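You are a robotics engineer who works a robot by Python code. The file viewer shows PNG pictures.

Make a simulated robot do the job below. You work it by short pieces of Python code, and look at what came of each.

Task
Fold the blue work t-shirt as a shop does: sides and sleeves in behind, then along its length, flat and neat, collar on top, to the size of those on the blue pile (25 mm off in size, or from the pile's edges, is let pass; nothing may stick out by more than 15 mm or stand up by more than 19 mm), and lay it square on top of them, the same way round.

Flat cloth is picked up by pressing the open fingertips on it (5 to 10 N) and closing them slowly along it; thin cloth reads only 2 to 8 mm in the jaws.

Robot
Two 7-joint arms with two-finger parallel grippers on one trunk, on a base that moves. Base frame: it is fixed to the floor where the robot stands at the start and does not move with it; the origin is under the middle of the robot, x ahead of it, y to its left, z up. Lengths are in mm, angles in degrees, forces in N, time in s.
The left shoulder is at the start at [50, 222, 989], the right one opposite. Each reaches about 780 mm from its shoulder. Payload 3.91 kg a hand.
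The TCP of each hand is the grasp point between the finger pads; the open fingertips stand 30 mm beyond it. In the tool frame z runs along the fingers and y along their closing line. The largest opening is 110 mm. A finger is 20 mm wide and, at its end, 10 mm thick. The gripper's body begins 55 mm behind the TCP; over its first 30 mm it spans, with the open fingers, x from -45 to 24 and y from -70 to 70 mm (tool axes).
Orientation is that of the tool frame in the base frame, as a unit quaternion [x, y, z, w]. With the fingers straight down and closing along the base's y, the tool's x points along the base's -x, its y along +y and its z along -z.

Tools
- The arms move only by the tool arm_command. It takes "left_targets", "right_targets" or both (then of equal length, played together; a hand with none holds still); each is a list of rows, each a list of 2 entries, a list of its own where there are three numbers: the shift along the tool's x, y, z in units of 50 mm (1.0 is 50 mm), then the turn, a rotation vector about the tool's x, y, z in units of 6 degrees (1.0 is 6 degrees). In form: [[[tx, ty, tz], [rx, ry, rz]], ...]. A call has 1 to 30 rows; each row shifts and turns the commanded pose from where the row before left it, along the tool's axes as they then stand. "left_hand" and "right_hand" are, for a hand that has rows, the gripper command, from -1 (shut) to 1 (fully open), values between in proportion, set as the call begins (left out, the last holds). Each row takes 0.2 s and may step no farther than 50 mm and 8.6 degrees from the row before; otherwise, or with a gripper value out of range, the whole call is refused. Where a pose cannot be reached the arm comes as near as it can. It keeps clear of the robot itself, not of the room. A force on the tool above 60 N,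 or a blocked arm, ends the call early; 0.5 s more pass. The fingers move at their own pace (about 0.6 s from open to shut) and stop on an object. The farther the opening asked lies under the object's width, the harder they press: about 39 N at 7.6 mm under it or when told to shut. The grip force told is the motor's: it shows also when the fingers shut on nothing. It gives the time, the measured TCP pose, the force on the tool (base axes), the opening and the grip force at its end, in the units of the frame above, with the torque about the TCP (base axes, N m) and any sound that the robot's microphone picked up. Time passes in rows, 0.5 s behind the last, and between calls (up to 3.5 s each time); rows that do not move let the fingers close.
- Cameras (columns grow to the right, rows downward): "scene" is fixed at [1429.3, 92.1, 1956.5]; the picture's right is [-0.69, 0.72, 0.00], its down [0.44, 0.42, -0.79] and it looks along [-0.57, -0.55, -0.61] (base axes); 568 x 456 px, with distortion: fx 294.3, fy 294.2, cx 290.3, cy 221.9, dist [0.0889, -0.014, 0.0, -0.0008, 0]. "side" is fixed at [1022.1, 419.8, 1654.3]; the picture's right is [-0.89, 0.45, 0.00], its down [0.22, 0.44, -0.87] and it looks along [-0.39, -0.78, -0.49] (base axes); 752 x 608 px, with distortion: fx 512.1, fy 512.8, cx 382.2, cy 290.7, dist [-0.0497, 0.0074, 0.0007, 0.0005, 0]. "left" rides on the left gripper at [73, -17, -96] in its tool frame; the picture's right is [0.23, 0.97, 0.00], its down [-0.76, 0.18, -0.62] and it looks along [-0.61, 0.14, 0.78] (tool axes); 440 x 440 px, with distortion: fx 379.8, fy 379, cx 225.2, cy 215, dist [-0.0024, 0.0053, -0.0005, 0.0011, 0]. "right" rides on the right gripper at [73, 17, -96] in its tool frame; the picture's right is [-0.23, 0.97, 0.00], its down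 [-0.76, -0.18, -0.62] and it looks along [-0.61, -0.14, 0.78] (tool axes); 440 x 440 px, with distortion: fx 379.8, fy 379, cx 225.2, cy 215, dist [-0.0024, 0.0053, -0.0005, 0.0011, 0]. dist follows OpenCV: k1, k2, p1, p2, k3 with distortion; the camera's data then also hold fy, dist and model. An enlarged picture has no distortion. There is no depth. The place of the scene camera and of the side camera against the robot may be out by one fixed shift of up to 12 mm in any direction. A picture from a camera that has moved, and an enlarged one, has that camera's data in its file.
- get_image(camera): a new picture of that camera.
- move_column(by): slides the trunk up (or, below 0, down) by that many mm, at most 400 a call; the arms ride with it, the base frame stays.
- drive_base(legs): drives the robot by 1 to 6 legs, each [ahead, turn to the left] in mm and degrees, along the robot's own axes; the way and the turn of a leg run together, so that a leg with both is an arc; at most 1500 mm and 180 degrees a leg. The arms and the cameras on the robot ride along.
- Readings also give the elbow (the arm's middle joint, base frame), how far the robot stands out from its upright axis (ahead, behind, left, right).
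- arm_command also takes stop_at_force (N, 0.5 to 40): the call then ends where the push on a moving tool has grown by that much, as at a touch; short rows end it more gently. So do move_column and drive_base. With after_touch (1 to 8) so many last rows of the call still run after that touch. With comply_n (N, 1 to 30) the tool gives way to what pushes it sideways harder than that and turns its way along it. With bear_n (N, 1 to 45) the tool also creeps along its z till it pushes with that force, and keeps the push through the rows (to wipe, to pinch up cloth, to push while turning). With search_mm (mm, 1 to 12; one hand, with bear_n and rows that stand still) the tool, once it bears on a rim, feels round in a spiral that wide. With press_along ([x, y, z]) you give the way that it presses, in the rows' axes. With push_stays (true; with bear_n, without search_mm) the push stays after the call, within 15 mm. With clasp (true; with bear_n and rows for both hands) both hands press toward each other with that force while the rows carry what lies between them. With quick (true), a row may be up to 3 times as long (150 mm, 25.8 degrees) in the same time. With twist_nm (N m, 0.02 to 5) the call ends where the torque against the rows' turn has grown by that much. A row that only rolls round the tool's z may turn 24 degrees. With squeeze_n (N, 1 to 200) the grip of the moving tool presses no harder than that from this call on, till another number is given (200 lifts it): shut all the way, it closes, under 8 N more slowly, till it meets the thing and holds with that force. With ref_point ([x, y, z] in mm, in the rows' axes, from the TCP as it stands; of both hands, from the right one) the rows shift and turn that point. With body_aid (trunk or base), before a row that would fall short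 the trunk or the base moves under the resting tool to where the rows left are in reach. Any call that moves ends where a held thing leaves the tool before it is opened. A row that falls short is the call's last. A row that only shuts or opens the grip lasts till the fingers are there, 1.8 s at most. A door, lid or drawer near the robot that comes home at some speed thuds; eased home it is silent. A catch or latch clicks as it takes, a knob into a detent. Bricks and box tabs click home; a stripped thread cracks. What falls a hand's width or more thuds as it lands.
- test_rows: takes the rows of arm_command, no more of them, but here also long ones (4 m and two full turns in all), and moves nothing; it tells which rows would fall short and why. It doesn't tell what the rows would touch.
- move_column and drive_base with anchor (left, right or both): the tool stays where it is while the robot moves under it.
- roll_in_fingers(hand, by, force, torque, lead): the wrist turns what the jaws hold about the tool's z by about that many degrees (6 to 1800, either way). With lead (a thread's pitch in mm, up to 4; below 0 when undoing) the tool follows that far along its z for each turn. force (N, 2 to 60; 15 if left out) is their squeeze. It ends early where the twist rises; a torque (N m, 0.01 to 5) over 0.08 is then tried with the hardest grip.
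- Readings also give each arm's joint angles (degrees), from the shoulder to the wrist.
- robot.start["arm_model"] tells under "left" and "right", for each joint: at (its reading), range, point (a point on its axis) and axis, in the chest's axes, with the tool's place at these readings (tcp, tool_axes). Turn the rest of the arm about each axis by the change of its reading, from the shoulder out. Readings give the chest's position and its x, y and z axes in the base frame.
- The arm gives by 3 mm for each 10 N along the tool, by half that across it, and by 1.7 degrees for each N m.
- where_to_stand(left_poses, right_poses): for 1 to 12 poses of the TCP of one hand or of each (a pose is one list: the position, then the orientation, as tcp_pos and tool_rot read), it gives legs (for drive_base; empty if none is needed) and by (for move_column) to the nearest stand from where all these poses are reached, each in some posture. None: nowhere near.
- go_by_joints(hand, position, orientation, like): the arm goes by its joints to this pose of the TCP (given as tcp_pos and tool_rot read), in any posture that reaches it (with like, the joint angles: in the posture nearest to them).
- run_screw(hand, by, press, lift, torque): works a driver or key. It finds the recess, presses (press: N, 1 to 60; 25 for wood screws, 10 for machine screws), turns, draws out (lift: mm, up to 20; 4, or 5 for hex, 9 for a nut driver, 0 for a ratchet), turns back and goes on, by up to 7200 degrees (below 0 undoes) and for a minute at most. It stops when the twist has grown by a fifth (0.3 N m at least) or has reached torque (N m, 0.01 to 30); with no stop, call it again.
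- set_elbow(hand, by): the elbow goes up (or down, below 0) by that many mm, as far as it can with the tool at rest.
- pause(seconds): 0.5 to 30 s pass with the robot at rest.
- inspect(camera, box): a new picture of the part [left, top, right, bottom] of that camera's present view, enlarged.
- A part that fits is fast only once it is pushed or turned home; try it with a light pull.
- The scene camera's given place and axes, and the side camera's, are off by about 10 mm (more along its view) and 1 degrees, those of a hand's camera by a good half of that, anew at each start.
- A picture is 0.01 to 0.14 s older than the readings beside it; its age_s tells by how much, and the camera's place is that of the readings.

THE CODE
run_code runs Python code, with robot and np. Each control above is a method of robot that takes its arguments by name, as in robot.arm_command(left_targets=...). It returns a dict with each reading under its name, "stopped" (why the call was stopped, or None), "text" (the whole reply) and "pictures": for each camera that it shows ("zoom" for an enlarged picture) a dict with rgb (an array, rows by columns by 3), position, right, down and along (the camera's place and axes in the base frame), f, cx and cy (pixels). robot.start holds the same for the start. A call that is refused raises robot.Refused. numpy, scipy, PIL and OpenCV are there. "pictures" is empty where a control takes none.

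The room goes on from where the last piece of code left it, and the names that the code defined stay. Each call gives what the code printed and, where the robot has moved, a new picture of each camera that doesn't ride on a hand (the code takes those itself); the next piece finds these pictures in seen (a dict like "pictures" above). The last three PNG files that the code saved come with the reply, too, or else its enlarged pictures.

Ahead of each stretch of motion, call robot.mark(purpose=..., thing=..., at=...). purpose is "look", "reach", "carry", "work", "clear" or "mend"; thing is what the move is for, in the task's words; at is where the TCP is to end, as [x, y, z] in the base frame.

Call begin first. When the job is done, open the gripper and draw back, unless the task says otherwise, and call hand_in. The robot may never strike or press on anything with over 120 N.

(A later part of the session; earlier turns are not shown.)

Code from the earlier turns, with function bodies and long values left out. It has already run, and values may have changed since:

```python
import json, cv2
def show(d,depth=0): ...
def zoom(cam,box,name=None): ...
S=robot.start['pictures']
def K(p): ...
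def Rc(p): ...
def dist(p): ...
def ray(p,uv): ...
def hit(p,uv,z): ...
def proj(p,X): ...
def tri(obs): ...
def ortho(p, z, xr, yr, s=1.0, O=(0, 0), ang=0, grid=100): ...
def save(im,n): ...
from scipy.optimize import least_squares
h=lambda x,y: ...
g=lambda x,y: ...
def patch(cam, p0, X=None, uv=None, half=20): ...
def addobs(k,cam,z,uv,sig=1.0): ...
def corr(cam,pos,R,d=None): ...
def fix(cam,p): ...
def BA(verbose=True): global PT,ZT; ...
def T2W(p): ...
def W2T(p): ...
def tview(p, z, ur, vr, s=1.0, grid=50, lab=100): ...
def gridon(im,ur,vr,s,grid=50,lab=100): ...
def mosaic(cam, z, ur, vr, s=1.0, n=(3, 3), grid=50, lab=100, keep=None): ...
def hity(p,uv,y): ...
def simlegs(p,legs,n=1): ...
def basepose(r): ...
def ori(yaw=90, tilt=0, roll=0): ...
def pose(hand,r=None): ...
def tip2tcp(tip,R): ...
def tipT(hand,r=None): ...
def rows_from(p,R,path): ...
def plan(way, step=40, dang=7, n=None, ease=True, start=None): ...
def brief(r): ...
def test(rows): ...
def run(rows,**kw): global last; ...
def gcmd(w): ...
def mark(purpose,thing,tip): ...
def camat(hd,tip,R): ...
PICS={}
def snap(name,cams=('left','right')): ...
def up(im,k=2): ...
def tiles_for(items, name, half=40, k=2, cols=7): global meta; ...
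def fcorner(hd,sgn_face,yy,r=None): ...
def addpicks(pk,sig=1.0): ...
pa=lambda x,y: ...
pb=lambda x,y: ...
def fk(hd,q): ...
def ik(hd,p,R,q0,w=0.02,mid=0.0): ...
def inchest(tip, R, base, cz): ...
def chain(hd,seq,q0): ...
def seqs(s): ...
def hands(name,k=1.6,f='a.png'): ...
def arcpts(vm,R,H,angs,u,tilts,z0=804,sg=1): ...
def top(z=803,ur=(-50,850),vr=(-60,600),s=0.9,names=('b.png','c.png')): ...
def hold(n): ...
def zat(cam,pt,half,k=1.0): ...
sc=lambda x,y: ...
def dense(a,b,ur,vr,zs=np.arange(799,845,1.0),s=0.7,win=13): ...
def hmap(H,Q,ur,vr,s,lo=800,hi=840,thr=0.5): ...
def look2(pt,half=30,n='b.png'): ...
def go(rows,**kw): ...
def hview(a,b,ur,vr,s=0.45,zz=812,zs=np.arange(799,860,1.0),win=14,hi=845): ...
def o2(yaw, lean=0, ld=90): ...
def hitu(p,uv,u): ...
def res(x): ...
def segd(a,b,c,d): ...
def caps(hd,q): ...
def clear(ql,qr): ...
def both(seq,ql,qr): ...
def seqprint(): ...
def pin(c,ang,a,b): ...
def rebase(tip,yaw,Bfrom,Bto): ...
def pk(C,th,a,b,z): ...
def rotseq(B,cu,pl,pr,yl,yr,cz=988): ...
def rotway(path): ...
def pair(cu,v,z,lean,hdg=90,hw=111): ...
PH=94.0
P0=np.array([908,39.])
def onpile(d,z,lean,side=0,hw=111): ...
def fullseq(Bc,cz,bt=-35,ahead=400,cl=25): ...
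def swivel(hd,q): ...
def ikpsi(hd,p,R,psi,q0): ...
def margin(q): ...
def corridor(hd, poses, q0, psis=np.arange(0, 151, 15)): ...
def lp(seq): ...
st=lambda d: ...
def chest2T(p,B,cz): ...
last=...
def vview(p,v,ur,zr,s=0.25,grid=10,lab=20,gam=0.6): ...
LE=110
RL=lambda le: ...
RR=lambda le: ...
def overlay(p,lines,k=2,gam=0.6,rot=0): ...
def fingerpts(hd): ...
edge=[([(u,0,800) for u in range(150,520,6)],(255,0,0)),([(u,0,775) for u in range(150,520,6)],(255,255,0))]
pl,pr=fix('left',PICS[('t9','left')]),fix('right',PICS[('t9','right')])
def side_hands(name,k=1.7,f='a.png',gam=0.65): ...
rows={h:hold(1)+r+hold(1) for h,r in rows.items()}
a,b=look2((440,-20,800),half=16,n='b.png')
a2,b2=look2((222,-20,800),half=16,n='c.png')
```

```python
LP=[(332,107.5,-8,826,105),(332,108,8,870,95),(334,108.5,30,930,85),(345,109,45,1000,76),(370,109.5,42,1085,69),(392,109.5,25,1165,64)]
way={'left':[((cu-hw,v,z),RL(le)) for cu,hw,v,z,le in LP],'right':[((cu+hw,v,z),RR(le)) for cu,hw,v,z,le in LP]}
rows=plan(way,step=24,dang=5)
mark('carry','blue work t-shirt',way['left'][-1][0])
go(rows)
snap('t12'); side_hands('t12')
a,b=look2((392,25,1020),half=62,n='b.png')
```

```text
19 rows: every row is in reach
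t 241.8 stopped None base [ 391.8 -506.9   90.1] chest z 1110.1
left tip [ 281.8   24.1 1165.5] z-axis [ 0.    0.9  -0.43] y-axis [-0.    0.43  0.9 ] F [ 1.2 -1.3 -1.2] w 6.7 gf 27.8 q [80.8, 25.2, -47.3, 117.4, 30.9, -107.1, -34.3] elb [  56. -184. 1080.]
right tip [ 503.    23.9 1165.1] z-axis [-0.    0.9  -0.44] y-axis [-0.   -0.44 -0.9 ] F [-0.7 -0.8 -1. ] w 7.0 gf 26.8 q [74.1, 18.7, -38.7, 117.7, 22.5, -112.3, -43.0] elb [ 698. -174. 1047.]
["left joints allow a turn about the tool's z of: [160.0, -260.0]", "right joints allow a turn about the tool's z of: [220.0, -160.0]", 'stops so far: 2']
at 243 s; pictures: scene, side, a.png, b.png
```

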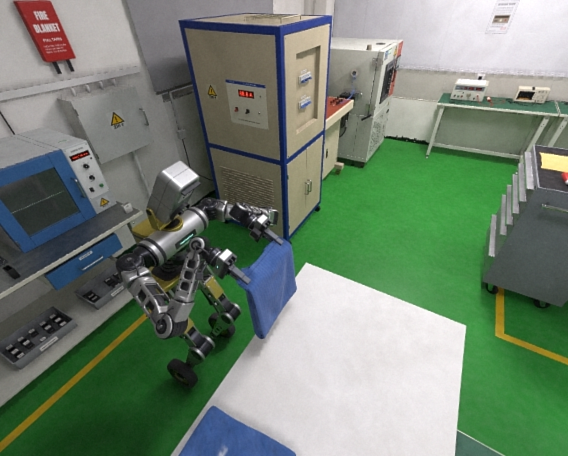

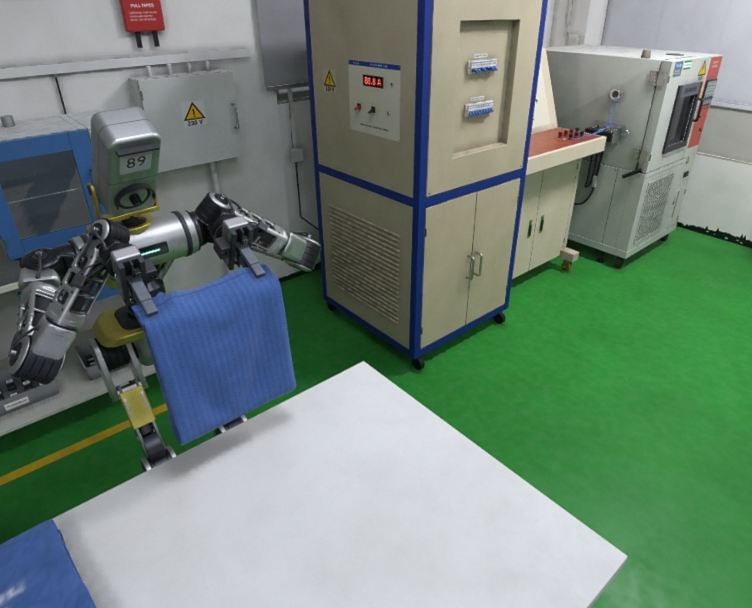

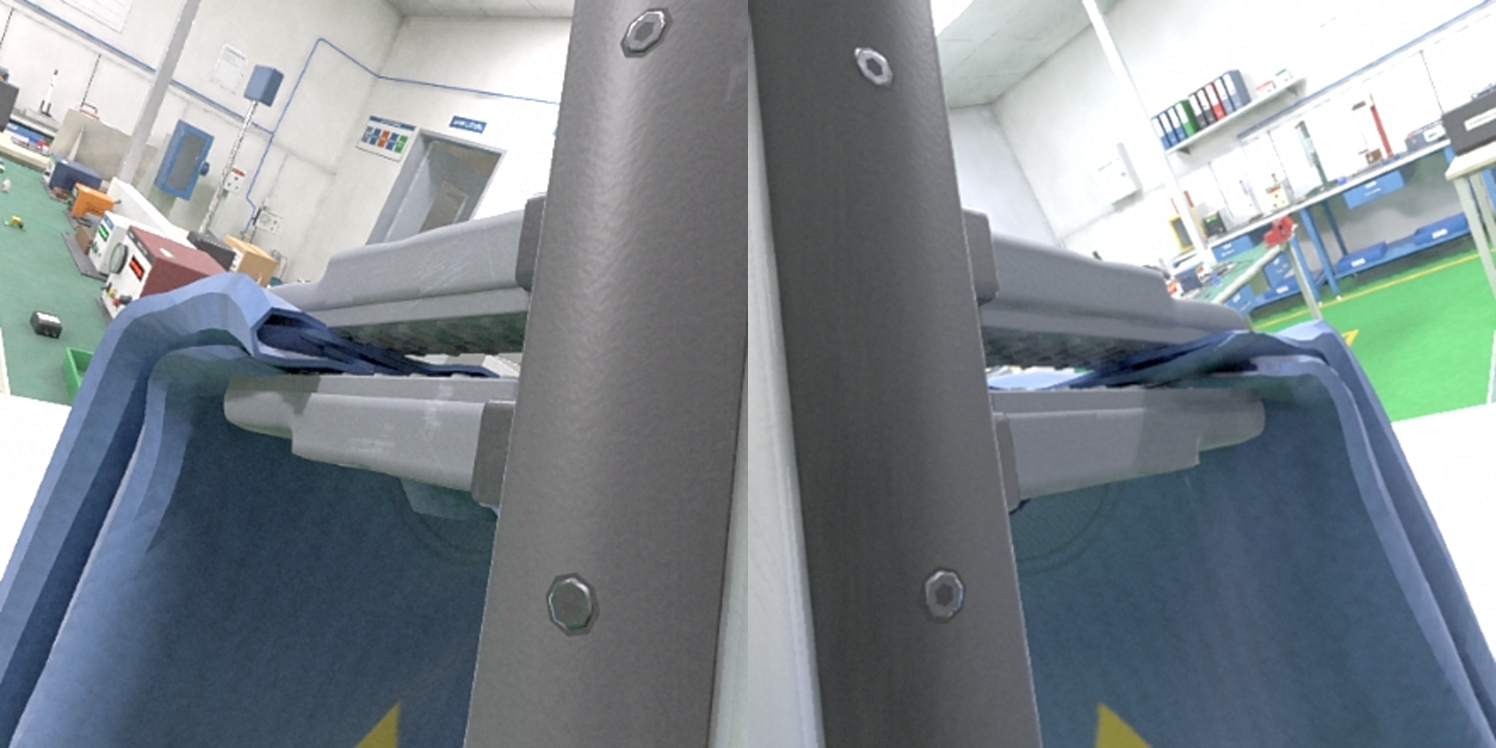

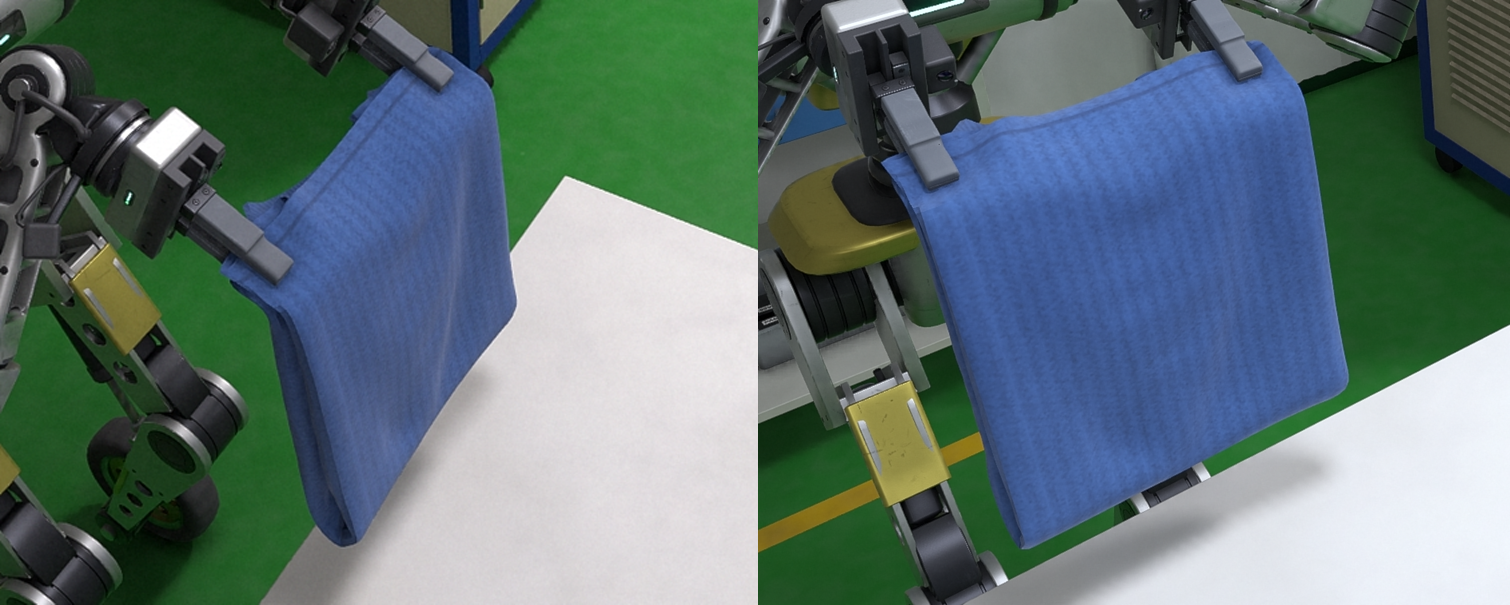

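```python
W0=up(a['rgb'],1.335).shape[1]; print(W0,a['rgb'].shape,b['rgb'].shape)
def tri2(pa,pb): 
    X,e=tri([(a,np.array(pa)/1.335),(b,np.array([pb[0]-W0,pb[1]]))]); return W2T(X).round(1),e
print(tri2((346,547),(1023,548)),tri2((515,316),(1345,388)))
print('hem corner r',tri2((221,266),(882,160)),'collar tip r',tri2((244,203),(964,120)))
B0=basepose(last); tl,tr=tipT('left'),tipT('right'); mid=(tl+tr)/2
print(B0,mid)
```

```text
758 (453, 568, 3) (605, 752, 3)
(array([524.4,  69.4, 889.9]), [array([0. , 0.1]), array([ 0. , -0.2])]) (array([262.1,  80.1, 897.1]), [array([ 0.4, -1.4]), array([-1.2,  1.8])])
hem corner r (array([ 526.8,   -5.3, 1184.1]), [array([-0.6,  2.4]), array([ 2. , -2.9])]) collar tip r (array([ 466.7,  -31. , 1179.2]), [array([-0.2,  0.9]), array([ 0.7, -1.1])])
[np.float64(391.82890000143954), np.float64(-506.8982472544852), np.float64(90.09223591195463)] [ 392.37689122   24.00030017 1165.30880743]
at 243 s; pictures: none, as the robot has not moved
```

```python
bv=basepose(last)[1]; HW=110
def relway(L): return {'left':[((392-HW,bv+a,z),RL(le)) for a,z,le in L],'right':[((392+HW,bv+a,z),RR(le)) for a,z,le in L]}
L0=[(490,1160,58),(445,1155,52)]
lay=[(455,1100,48),(520,1075,42),(590,1040,32),(650,1000,20),(480,1000,20),(320,1000,20),(385,935,0),(415,885,-21),(433,852,-35),(470,856,-35)]
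w=relway(L0+lay); rr={h:rows_from(*pose(h),[(tip2tcp(t_,R_),R_) for t_,R_ in x]) for h,x in w.items()}
t=test(rr)
print(swivel('left',last['left_joint angles']),swivel('right',last['right_joint angles']))
```

```text
12 rows: every row is in reach
59.40979510154016 48.49518014405652
at 243 s; pictures: scene, side
```

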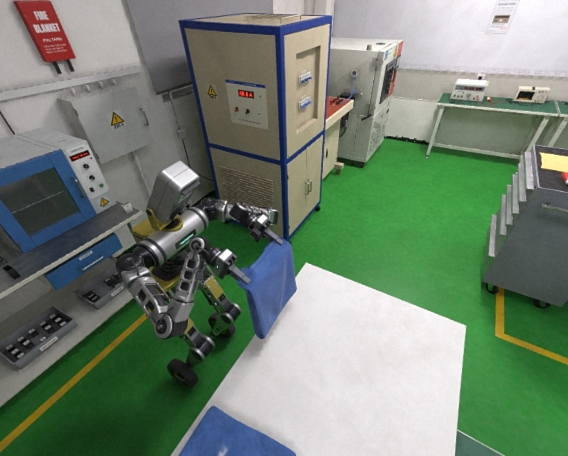

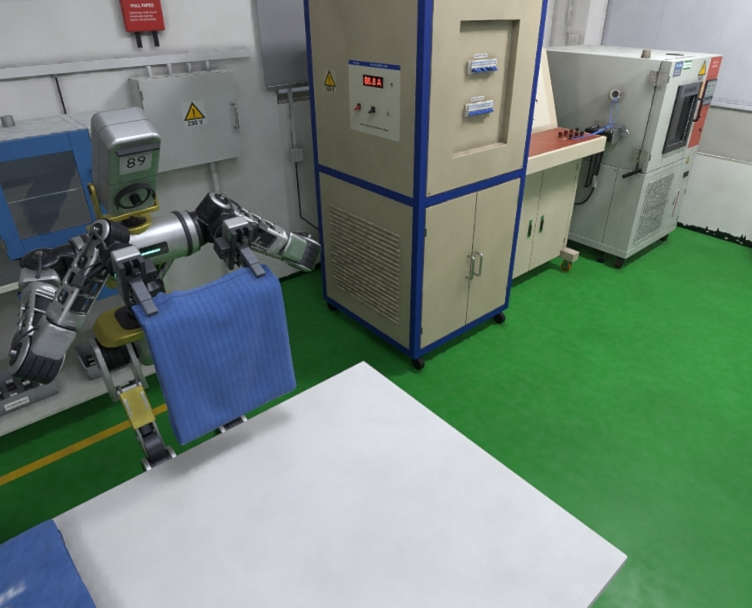

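```python
allp=[(k,fix(k[1],p)) for k,p in PICS.items()]+[(('S',c),fix(c,S[c])) for c in S]
for X in [(1200,0,800),(1250,-200,800),(1300,-450,500),(1200,-450,0),(950,-700,0)]:
    out=[]
    for k,p in allp:
        uv=proj(p,T2W(np.array(X,float)))[0]; h_,w_=p['rgb'].shape[:2]
        if 0<uv[0]<w_ and 0<uv[1]<(h_ if k[1] in('scene','side') else h_) and (k[1] in('scene','side') or uv[1]<330): out.append((k,tuple(uv.round().astype(int))))
    print(X,out)
```

```text
(1200, 0, 800) []
(1250, -200, 800) []
(1300, -450, 500) []
(1200, -450, 0) [(('s10', 'right'), (np.int64(30), np.int64(18))), (('s11', 'right'), (np.int64(30), np.int64(17))), (('s12', 'right'), (np.int64(88), np.int64(160))), (('s17', 'right'), (np.int64(0), np.int64(213))), (('s18', 'right'), (np.int64(3), np.int64(216))), (('s22', 'right'), (np.int64(64), np.int64(196))), (('s23', 'right'), (np.int64(64), np.int64(196))), (('s24', 'right'), (np.int64(64), np.int64(196))), (('s28', 'left'), (np.int64(344), np.int64(195))), (('s28', 'right'), (np.int64(436), np.int64(179))), (('s29', 'left'), (np.int64(348), np.int64(209))), (('s30', 'left'), (np.int64(351), np.int64(209))), (('s31', 'left'), (np.int64(351), np.int64(206))), (('s32', 'left'), (np.int64(377), np.int64(222))), (('s33', 'left'), (np.int64(375), np.int64(199))), (('s34', 'left'), (np.int64(387), np.int64(187))), (('s35', 'left'), (np.int64(362), np.int64(160))), (('s36', 'left'), (np.int64(437), np.int64(192))), (('S', 'right'), (np.int64(182), np.int64(327)))]
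(950, -700, 0) [(('s12', 'right'), (np.int64(160), np.int64(75))), (('s28', 'left'), (np.int64(249), np.int64(237))), (('s28', 'right'), (np.int64(357), np.int64(248))), (('s29', 'left'), (np.int64(248), np.int64(252))), (('s29', 'right'), (np.int64(360), np.int64(264))), (('s30', 'left'), (np.int64(251), np.int64(252))), (('s30', 'right'), (np.int64(368), np.int64(266))), (('s31', 'left'), (np.int64(251), np.int64(249))), (('s32', 'left'), (np.int64(272), np.int64(260))), (('s32', 'right'), (np.int64(368), np.int64(266))), (('s33', 'left'), (np.int64(279), np.int64(240))), (('s33', 'right'), (np.int64(386), np.int64(241))), (('s34', 'left'), (np.int64(296), np.int64(227))), (('s34', 'right'), (np.int64(406), np.int64(220))), (('s35', 'left'), (np.int64(283), np.int64(206))), (('s35', 'right'), (np.int64(383), np.int64(204))), (('s36', 'left'), (np.int64(348), np.int64(237))), (('t4', 'left'), (np.int64(350), np.int64(257))), (('t4', 'right'), (np.int64(371), np.int64(278))), (('t5', 'left'), (np.int64(345), np.int64(228))), (('t5', 'right'), (np.int64(360), np.int64(250))), (('S', 'scene'), (np.int64(114), np.int64(433))), (('S', 'right'), (np.int64(115), np.int64(314))), (('S', 'side'), (np.int64(33), np.int64(558)))]
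at 243 s; pictures: none, as the robot has not moved
```

```python
D=dict(allp)
path=[([(1400,v,0) for v in range(-900,1,50)]+[(u,-900,0) for u in range(400,1401,50)],(255,0,0)),([(u,0,800) for u in range(700,1500,25)],(0,255,255))]
save(np.hstack([overlay(D[(k)],path,1.7,0.8,2) for k in [('S','right'),('s12','right')]]),'a.png')
save(np.hstack([overlay(D[(k)],path,1.7,0.8,2) for k in [('s2','right'),('s1','right')]]),'b.png')
save(np.hstack([overlay(D[(k)],path,1.7,0.8,2) for k in [('s22','right'),('S','left')]]),'c.png')
```

```text
at 243 s; pictures: a.png, b.png, c.png
```

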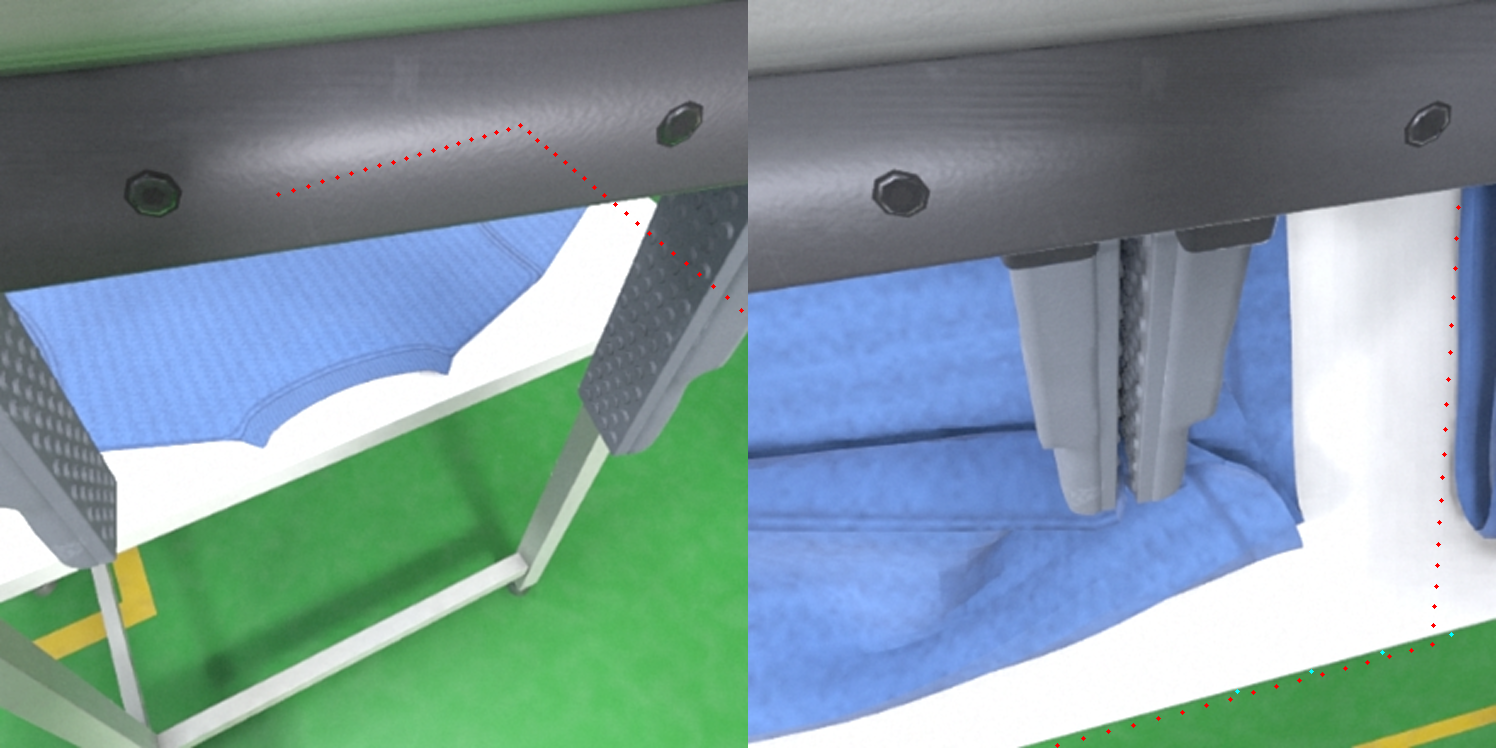

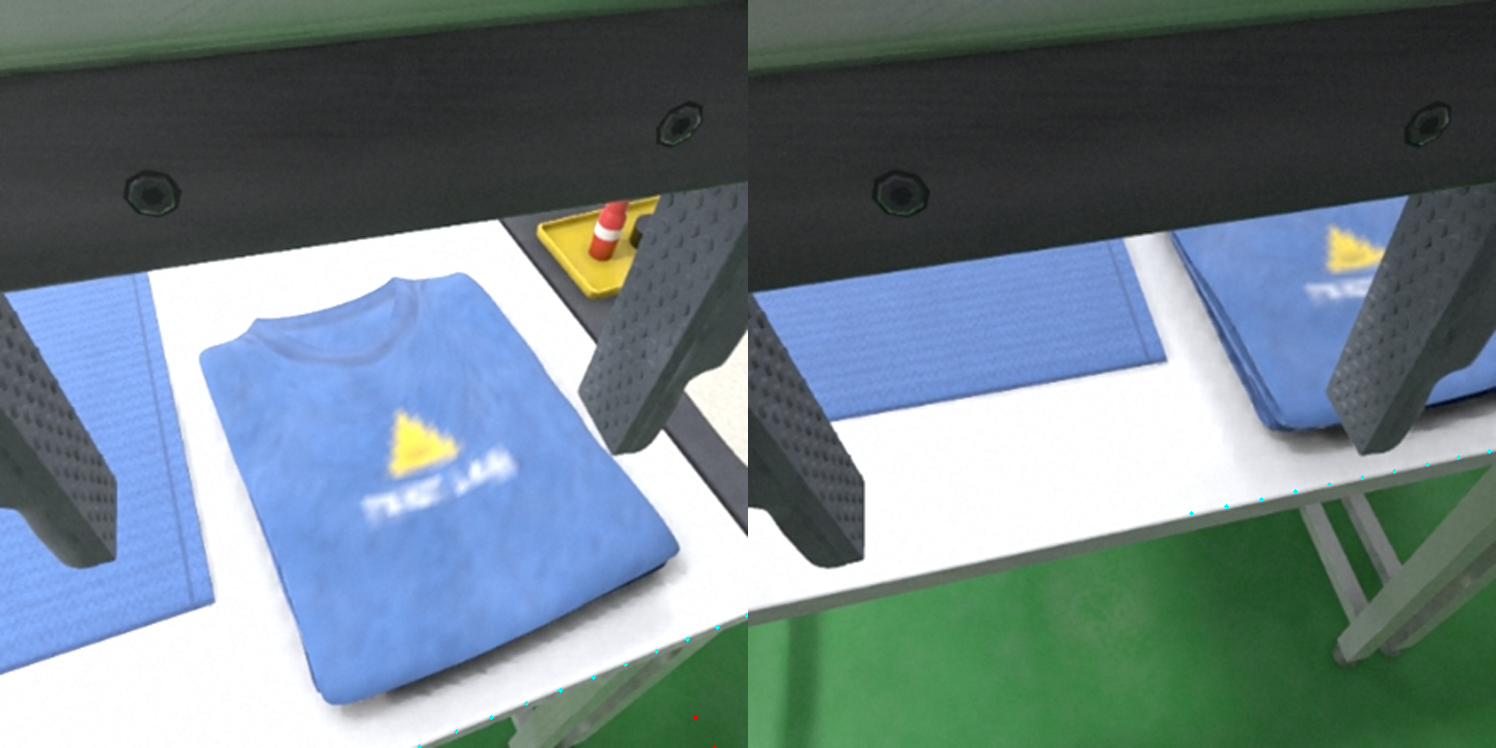

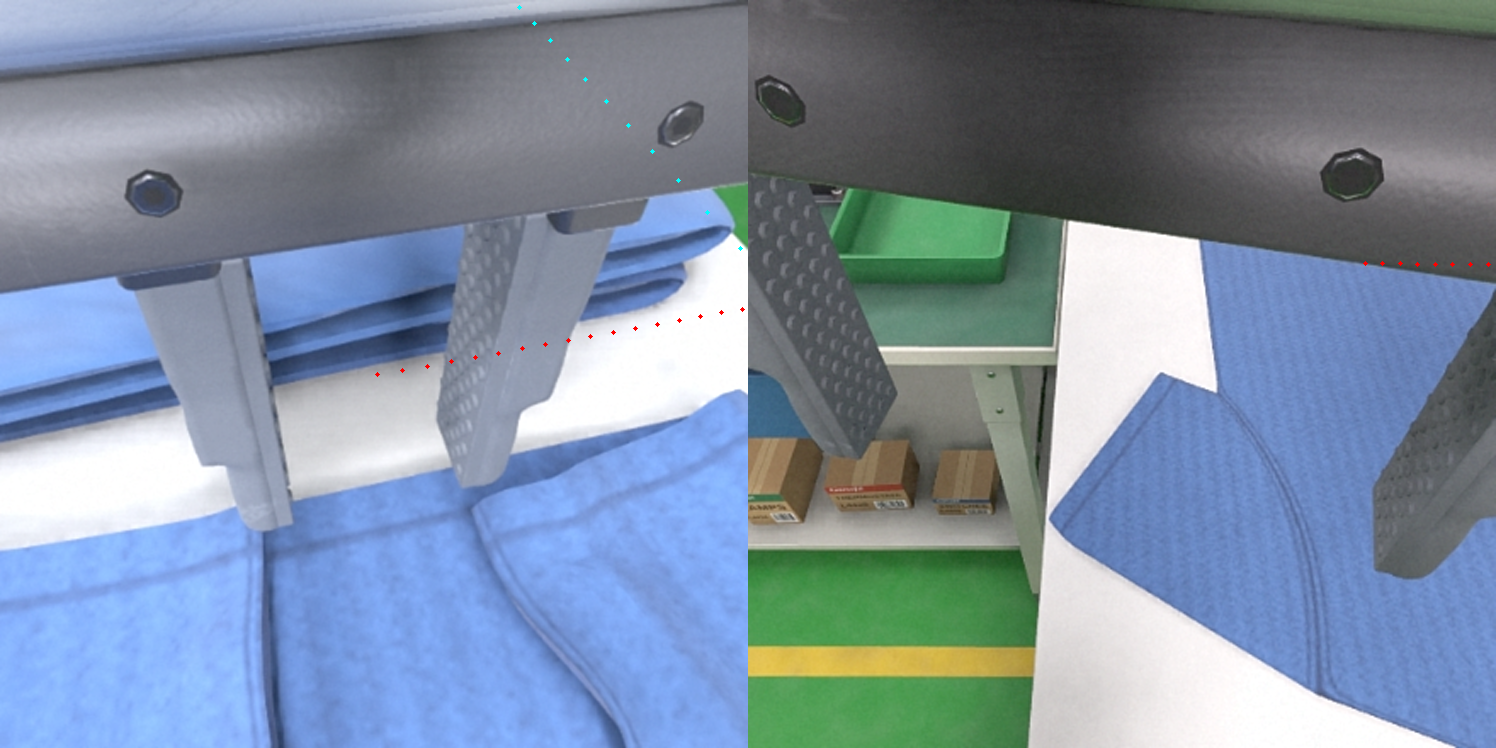

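```python
a,b=look2((800,70,830),half=30,n='b.png')
```

```text
at 243 s; pictures: b.png
```

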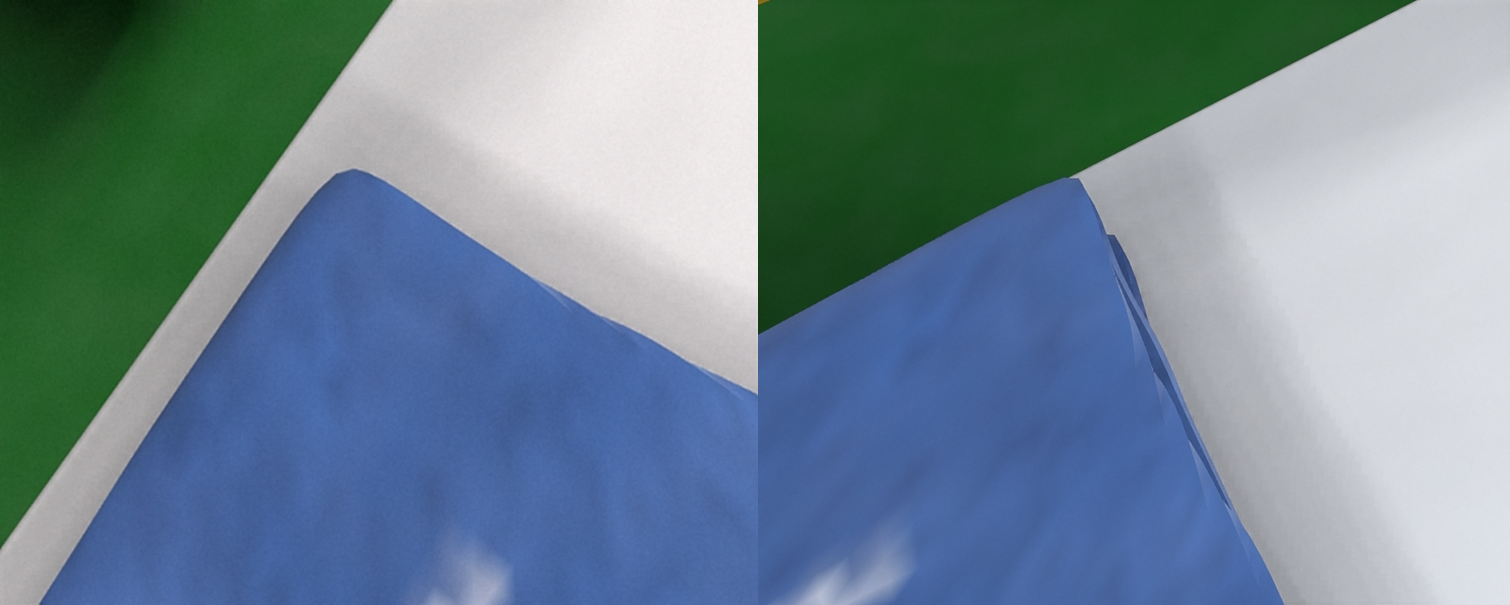

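```python
PILE0=(a,b)
save(hview(a,b,(750,950),(0,200),s=0.45,zz=835,zs=np.arange(799,870,1.0),hi=860),'a.png')
H,Q=dense(a,b,(750,950),(0,200),zs=np.arange(799,870,1.0),s=0.5,win=18)
for v in (40,50,60,70,85,100,125,150,175):
    print(v,[int(H[int((200-v)/0.5),int((u-750)/0.5)]) for u in (785,800,820,840,860,880,900,920)])
```

```text
40 [840, 810, 837, 836, 814, 808, 802, 799]
50 [838, 839, 837, 836, 834, 862, 825, 799]
60 [836, 840, 838, 839, 863, 828, 834, 799]
70 [824, 840, 838, 836, 853, 818, 799, 799]
85 [823, 839, 836, 835, 832, 807, 799, 799]
100 [824, 839, 814, 809, 827, 823, 812, 799]
125 [823, 837, 838, 836, 850, 848, 831, 799]
150 [840, 838, 835, 836, 810, 869, 848, 799]
175 [840, 838, 856, 851, 836, 851, 799, 799]
at 243 s; pictures: a.png
```

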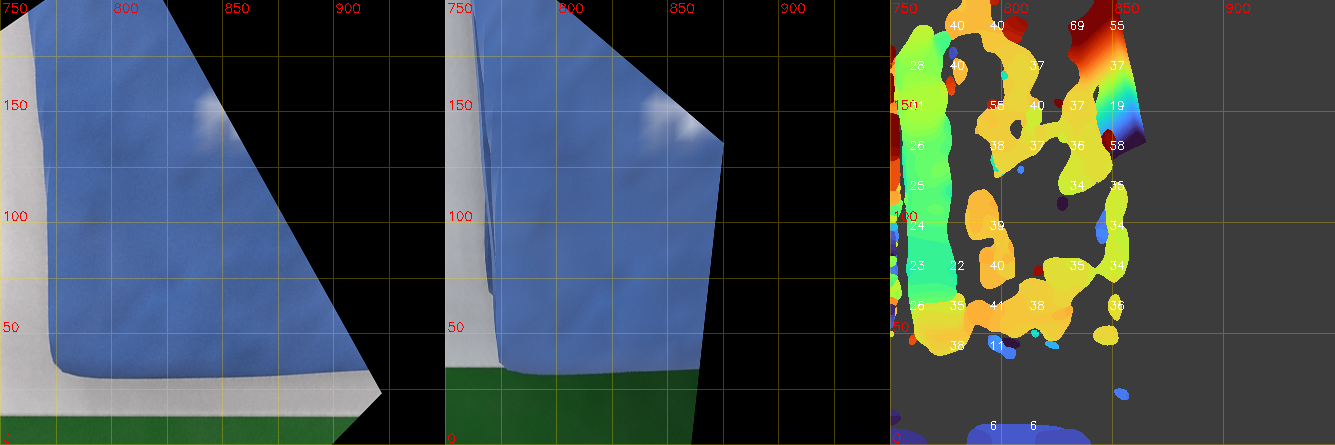

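```python
bv=basepose(last)[1]
mark('carry','blue work t-shirt',(800,-10,1162))
go(plan(relway([(490,1165,58),(445,1163,52)]),step=16,dang=3))
B0=basepose(last); tgt=st(-500)
s=least_squares(lambda x:np.array((lambda P:(P[0]-tgt[0],P[1]-tgt[1],P[2]-tgt[2]))((lambda L:[B0[0]+sum(a*np.sinc(np.radians(t)/2/np.pi)*np.cos(np.radians(B0[2]+sum(l[1] for l in L[:i])+t/2)) for i,(a,t) in enumerate(L)),B0[1]+sum(a*np.sinc(np.radians(t)/2/np.pi)*np.sin(np.radians(B0[2]+sum(l[1] for l in L[:i])+t/2)) for i,(a,t) in enumerate(L)),B0[2]+sum(l[1] for l in L)])([[0,x[0]],[x[1],0],[120,x[2]]]))),[-90,480,90])
legs=[[0,float(s.x[0])],[float(s.x[1]),0],[120,float(s.x[2])]]; print(legs,simlegs(B0,legs),tgt)
last=robot.drive_base(legs=legs); brief(last)
snap('t13'); side_hands('t13')
a,b=look2((850,0,930),half=55,n='b.png')
```

```text
7 rows: every row is in reach
t 245.2 stopped None base [ 391.8 -506.9   90.1] chest z 1110.9
left tip [ 281.3  -61.7 1162.6] z-axis [-0.    0.78 -0.62] y-axis [0.   0.62 0.78] F [ 1.2 -1.2 -0.8] w 6.7 gf 27.5 q [98.5, 31.0, -55.5, 123.7, 62.3, -115.2, -15.2] elb [  31. -199. 1161.]
right tip [ 502.7  -61.6 1162.2] z-axis [ 0.    0.79 -0.62] y-axis [-0.   -0.62 -0.79] F [-0.9  0.3 -0.8] w 7.0 gf 27.2 q [99.2, 31.3, -56.3, 124.2, 62.5, -115.2, -14.0] elb [ 755. -196. 1164.]
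["left joints allow a turn about the tool's z of: [160.0, -180.0]", "right joints allow a turn about the tool's z of: [180.0, -160.0]", 'stops so far: 2']
[[0, -93.48873503677513], [477.2845532142363, 0], [120, 97.3964991248205]] [(392, -507, np.float64(-3.4)), (868, -535, np.float64(-3.4)), (943, -460, np.float64(94.0))] (np.float64(942.8782368720626), np.float64(-459.7820251299121), 94.0)
t 256.3 stopped None base [ 945.5 -452.8   95.4] chest z 1110.9
left tip [ 793.3  -20.8 1162.9] z-axis [-0.07  0.78 -0.62] y-axis [-0.05  0.61  0.79] F [ 2.4 -1.4  0. ] w 6.7 gf 27.2 q [98.5, 30.9, -55.6, 123.9, 62.0, -115.3, -15.2] elb [ 555. -179. 1161.]
right tip [1013.6   -1.3 1162. ] z-axis [-0.07  0.78 -0.62] y-axis [ 0.06 -0.61 -0.79] F [ 0.2 -1.  -0.4] w 6.7 gf 26.2 q [98.9, 31.5, -56.0, 124.3, 62.7, -115.0, -14.4] elb [1277. -113. 1163.]
['stops so far: 2']
at 258 s; pictures: scene, side, a.png, b.png
```

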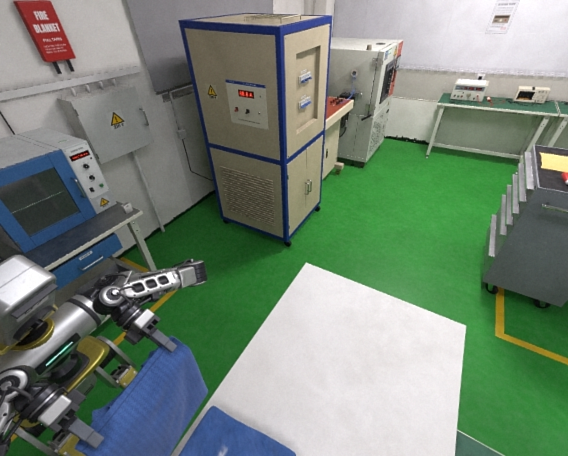

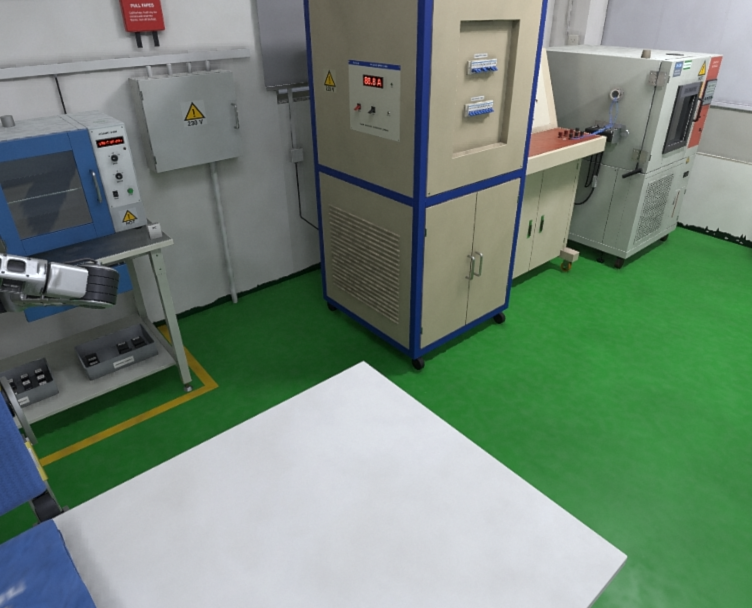

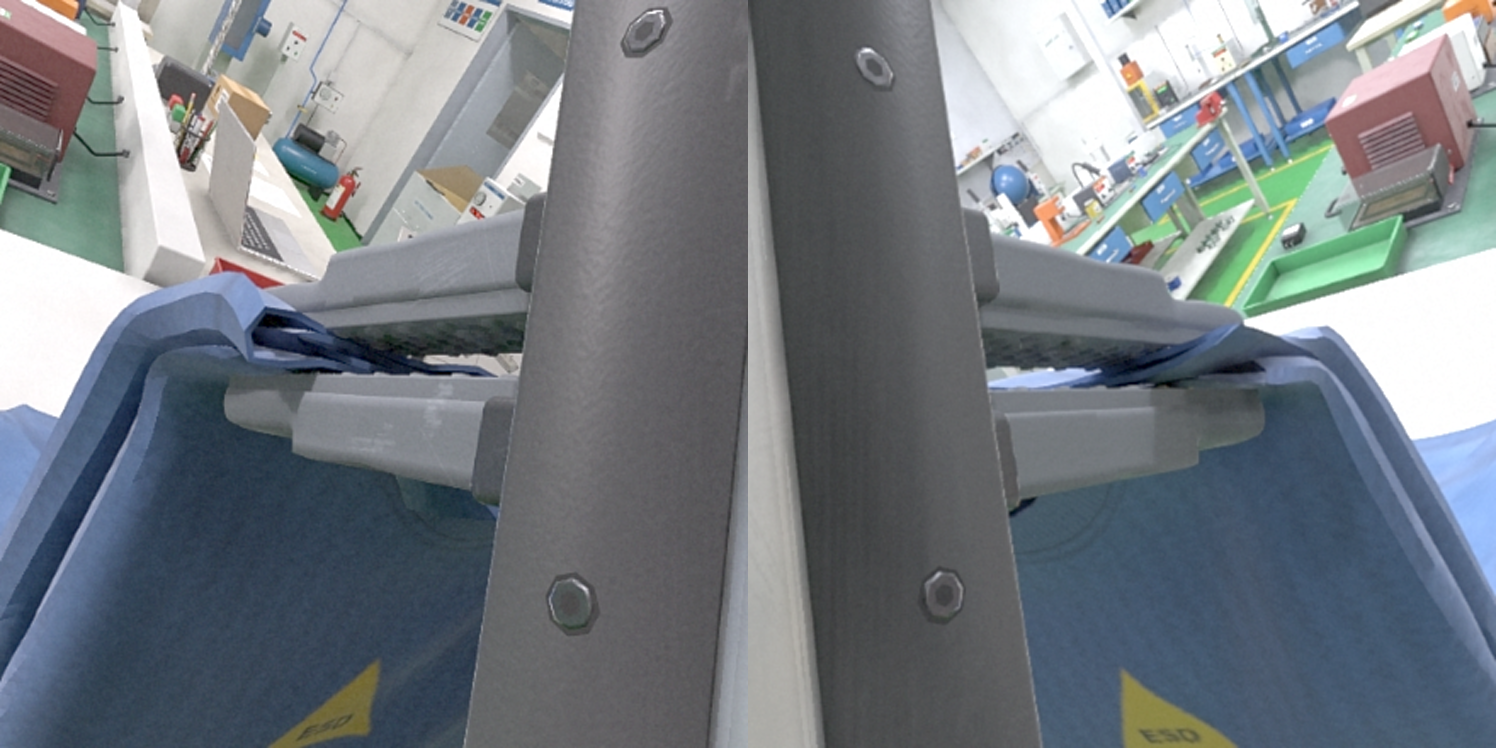

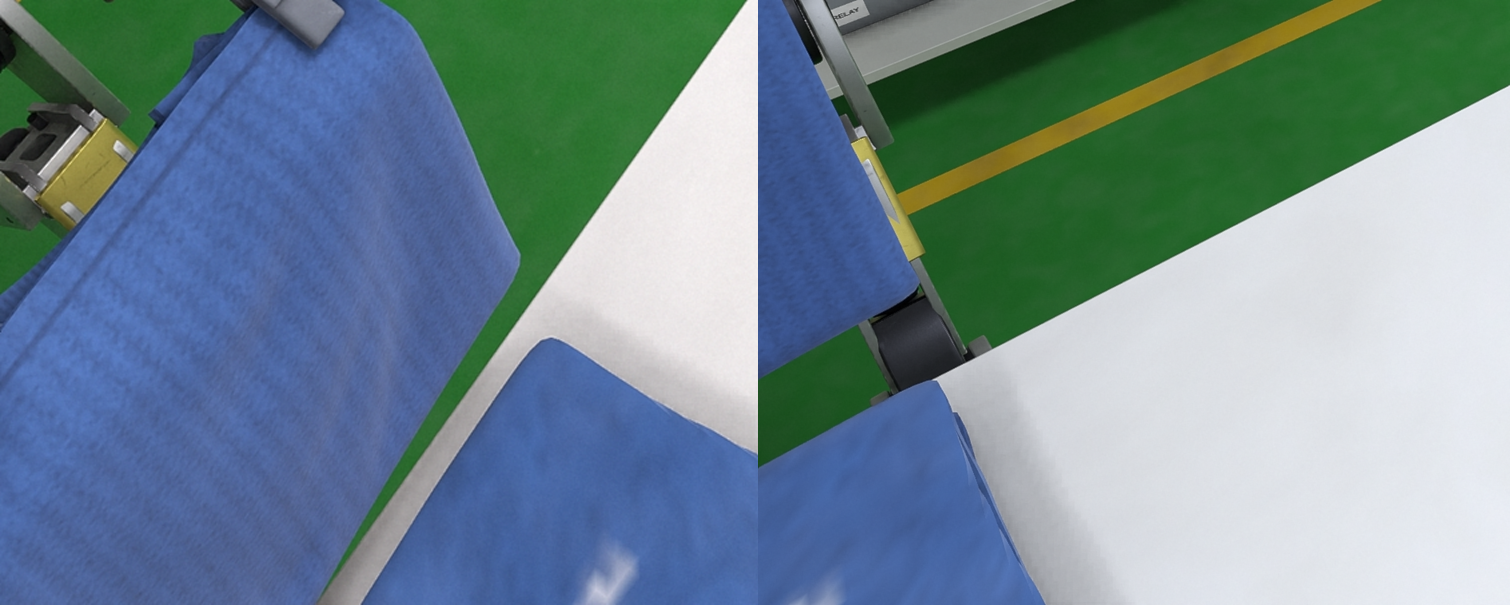

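```python
g=lambda im:(255*(im/255.)**0.55).astype(np.uint8)
def crop(n,hd):
    im=np.rot90(g(PICS[(n,hd)]['rgb']),1 if hd=='left' else 3)
    im=im[140:280,50:300] if hd=='left' else im[150:290,140:390]
    return up(np.ascontiguousarray(im),3)
save(np.vstack([np.hstack([crop(n,'left'),crop(n,'right')]) for n in('t11','t12','t13')]),'a.png')
za=zat('scene',(1005,-15,1170),14); zb=zat('scene',(795,-25,1170),14)
save(np.hstack([up(za['rgb'],1.3),up(zb['rgb'],1.3)]),'b.png')
print(tri2((520,262),(918,285)))
```

```text
(array([763.2,  17. , 892.7]), [array([-0. ,  0.4]), array([ 0.3, -0.5])])
at 258 s; pictures: a.png, b.png
```

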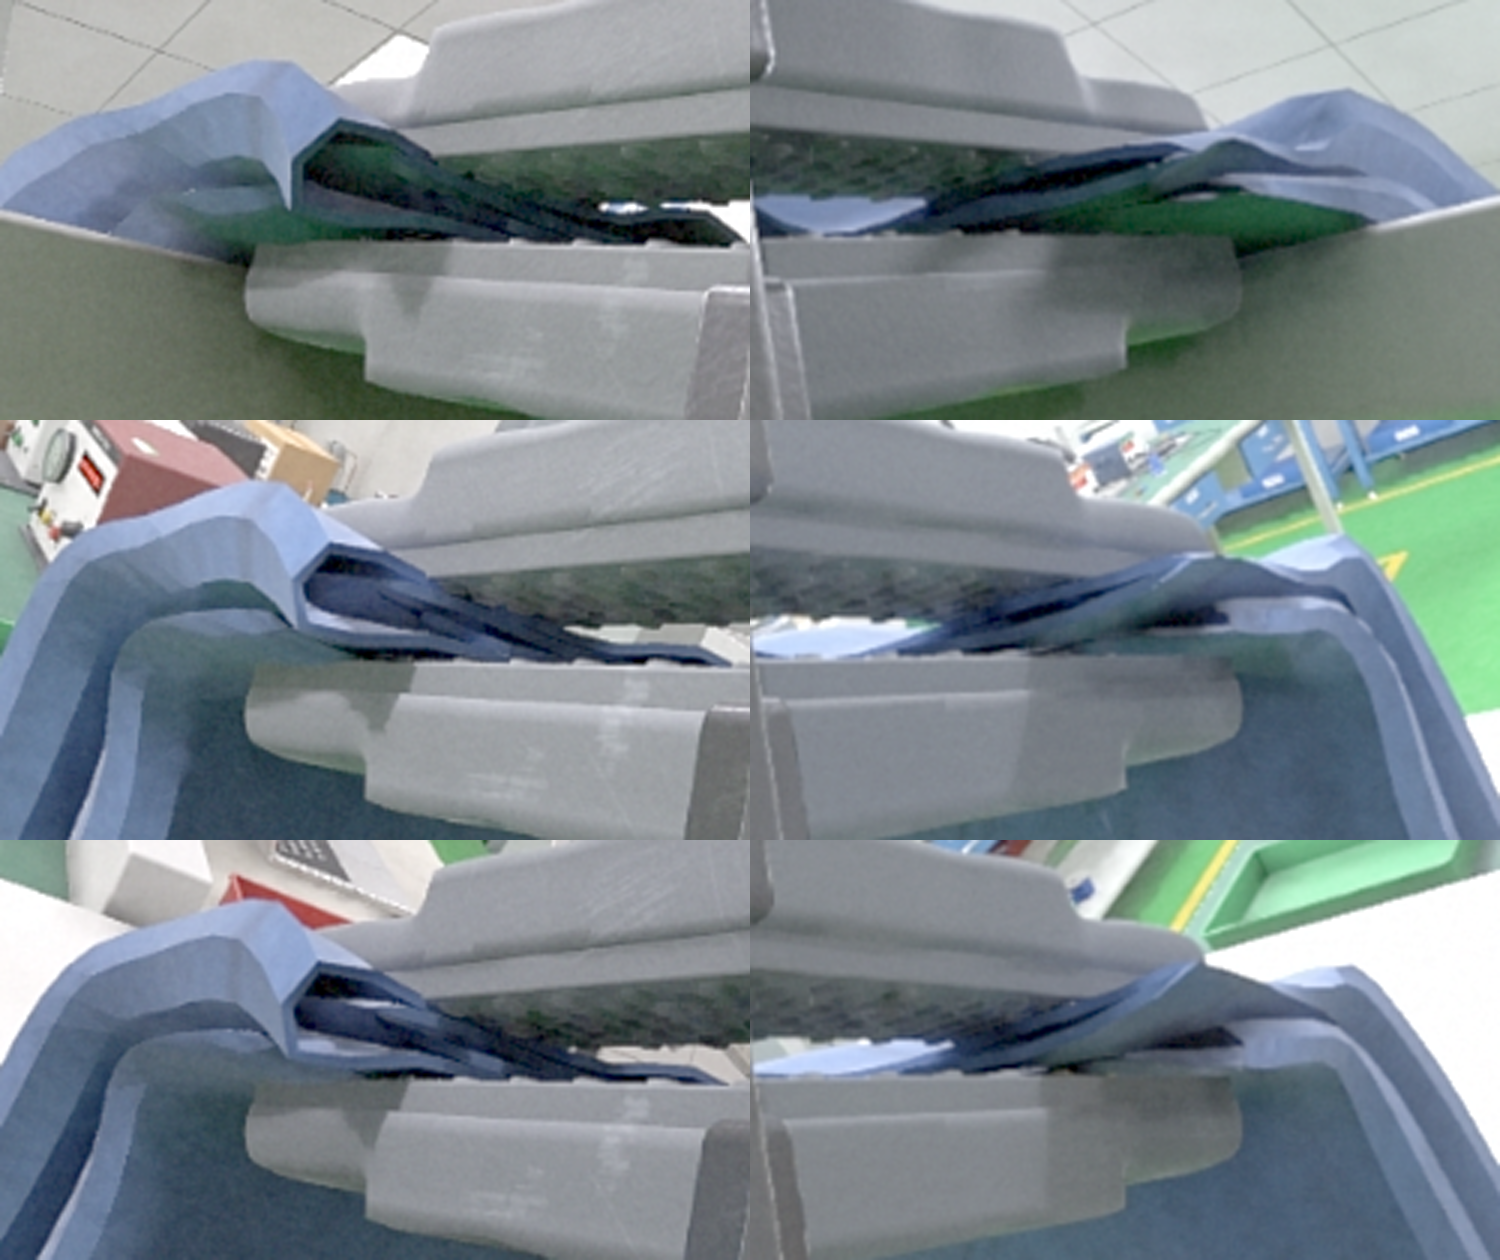

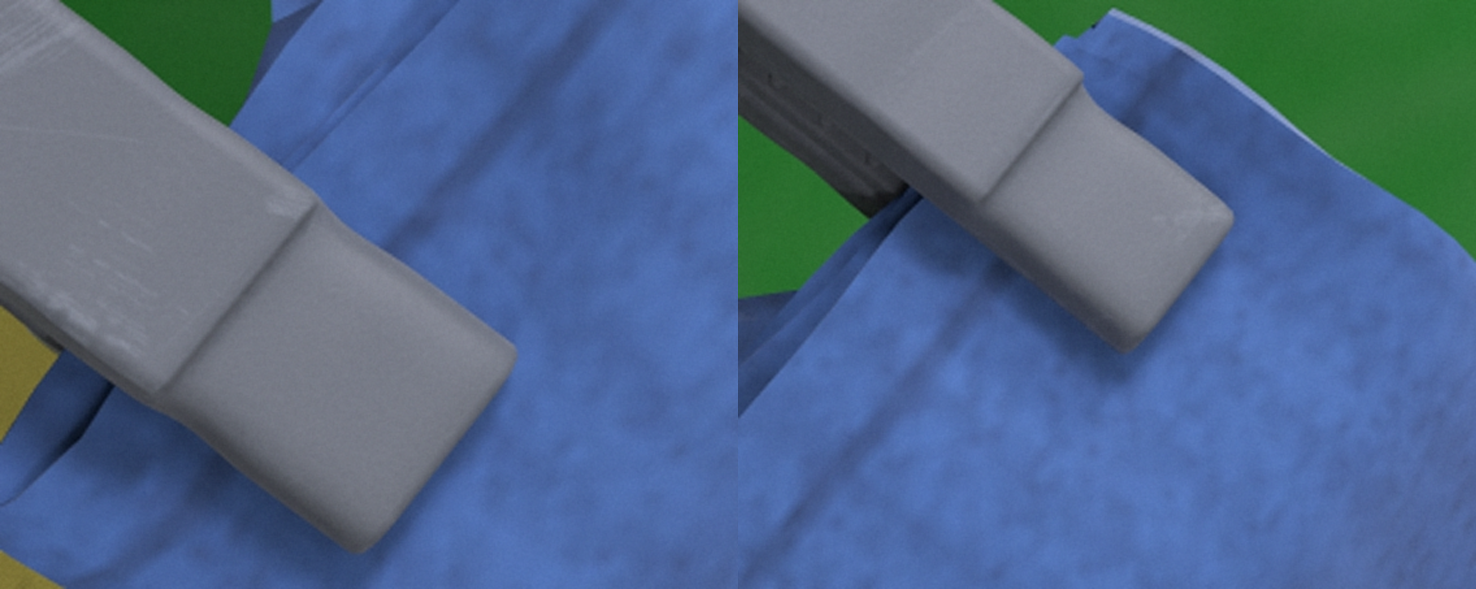

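```python
def toP(t):
    c,s=np.cos(np.radians(PH)),np.sin(np.radians(PH)); x,y=t[0]-P0[0],t[1]-P0[1]
    return np.array([x*s-y*c,x*c+y*s,t[2] if len(t)>2 else 0]).round(1)   # side, d, z
def fromP(sd,d,z):
    c,s=np.cos(np.radians(PH)),np.sin(np.radians(PH)); return (P0[0]+d*c+sd*s,P0[1]+d*s-sd*c,z)
def pway(L,side=0,hw=110.5):
    P=[onpile(d,z,le,side,hw) for d,z,le in L]; return {'left':[p[0] for p in P],'right':[p[1] for p in P]}
print(toP(tipT('left')),toP(tipT('right')))
way=pway([(-50,1125,50),(-45,1094,48),(-15,1088,45),(20,1081,41),(78,1048,31),(138,1000,20)],side=0.5)
rows=plan(way,step=13,dang=3)
mark('carry','blue work t-shirt',way['left'][-1][0])
go(rows)
snap('t14'); side_hands('t14',gam=0.85)
a,b=look2((800,70,880),half=40,n='b.png')
```

```text
[-118.5  -51.6 1162.9] [ 102.6  -47.6 1162. ]
25 rows: every row is in reach
t 263.3 stopped None base [ 945.5 -452.8   95.4] chest z 1111.2
left tip [788.4 169.3 999.2] z-axis [-0.03  0.34 -0.94] y-axis [-0.06  0.94  0.34] F [ 1.3 -3.5  0.7] w 6.7 gf 26.8 q [94.3, 14.3, -77.3, 57.9, 72.8, -88.9, -49.5] elb [ 637. -138. 1138.]
right tip [1009.1  184.7  999.6] z-axis [-0.02  0.34 -0.94] y-axis [ 0.06 -0.94 -0.34] F [-0.8  0.7 -1.1] w 6.7 gf 26.1 q [94.2, 19.0, -77.4, 62.4, 73.0, -89.8, -46.8] elb [1212.  -89. 1137.]
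["left joints allow a turn about the tool's z of: [120.0, -230.0]", "right joints allow a turn about the tool's z of: [260.0, -120.0]", 'stops so far: 2']
at 264 s; pictures: scene, side, a.png, b.png
```

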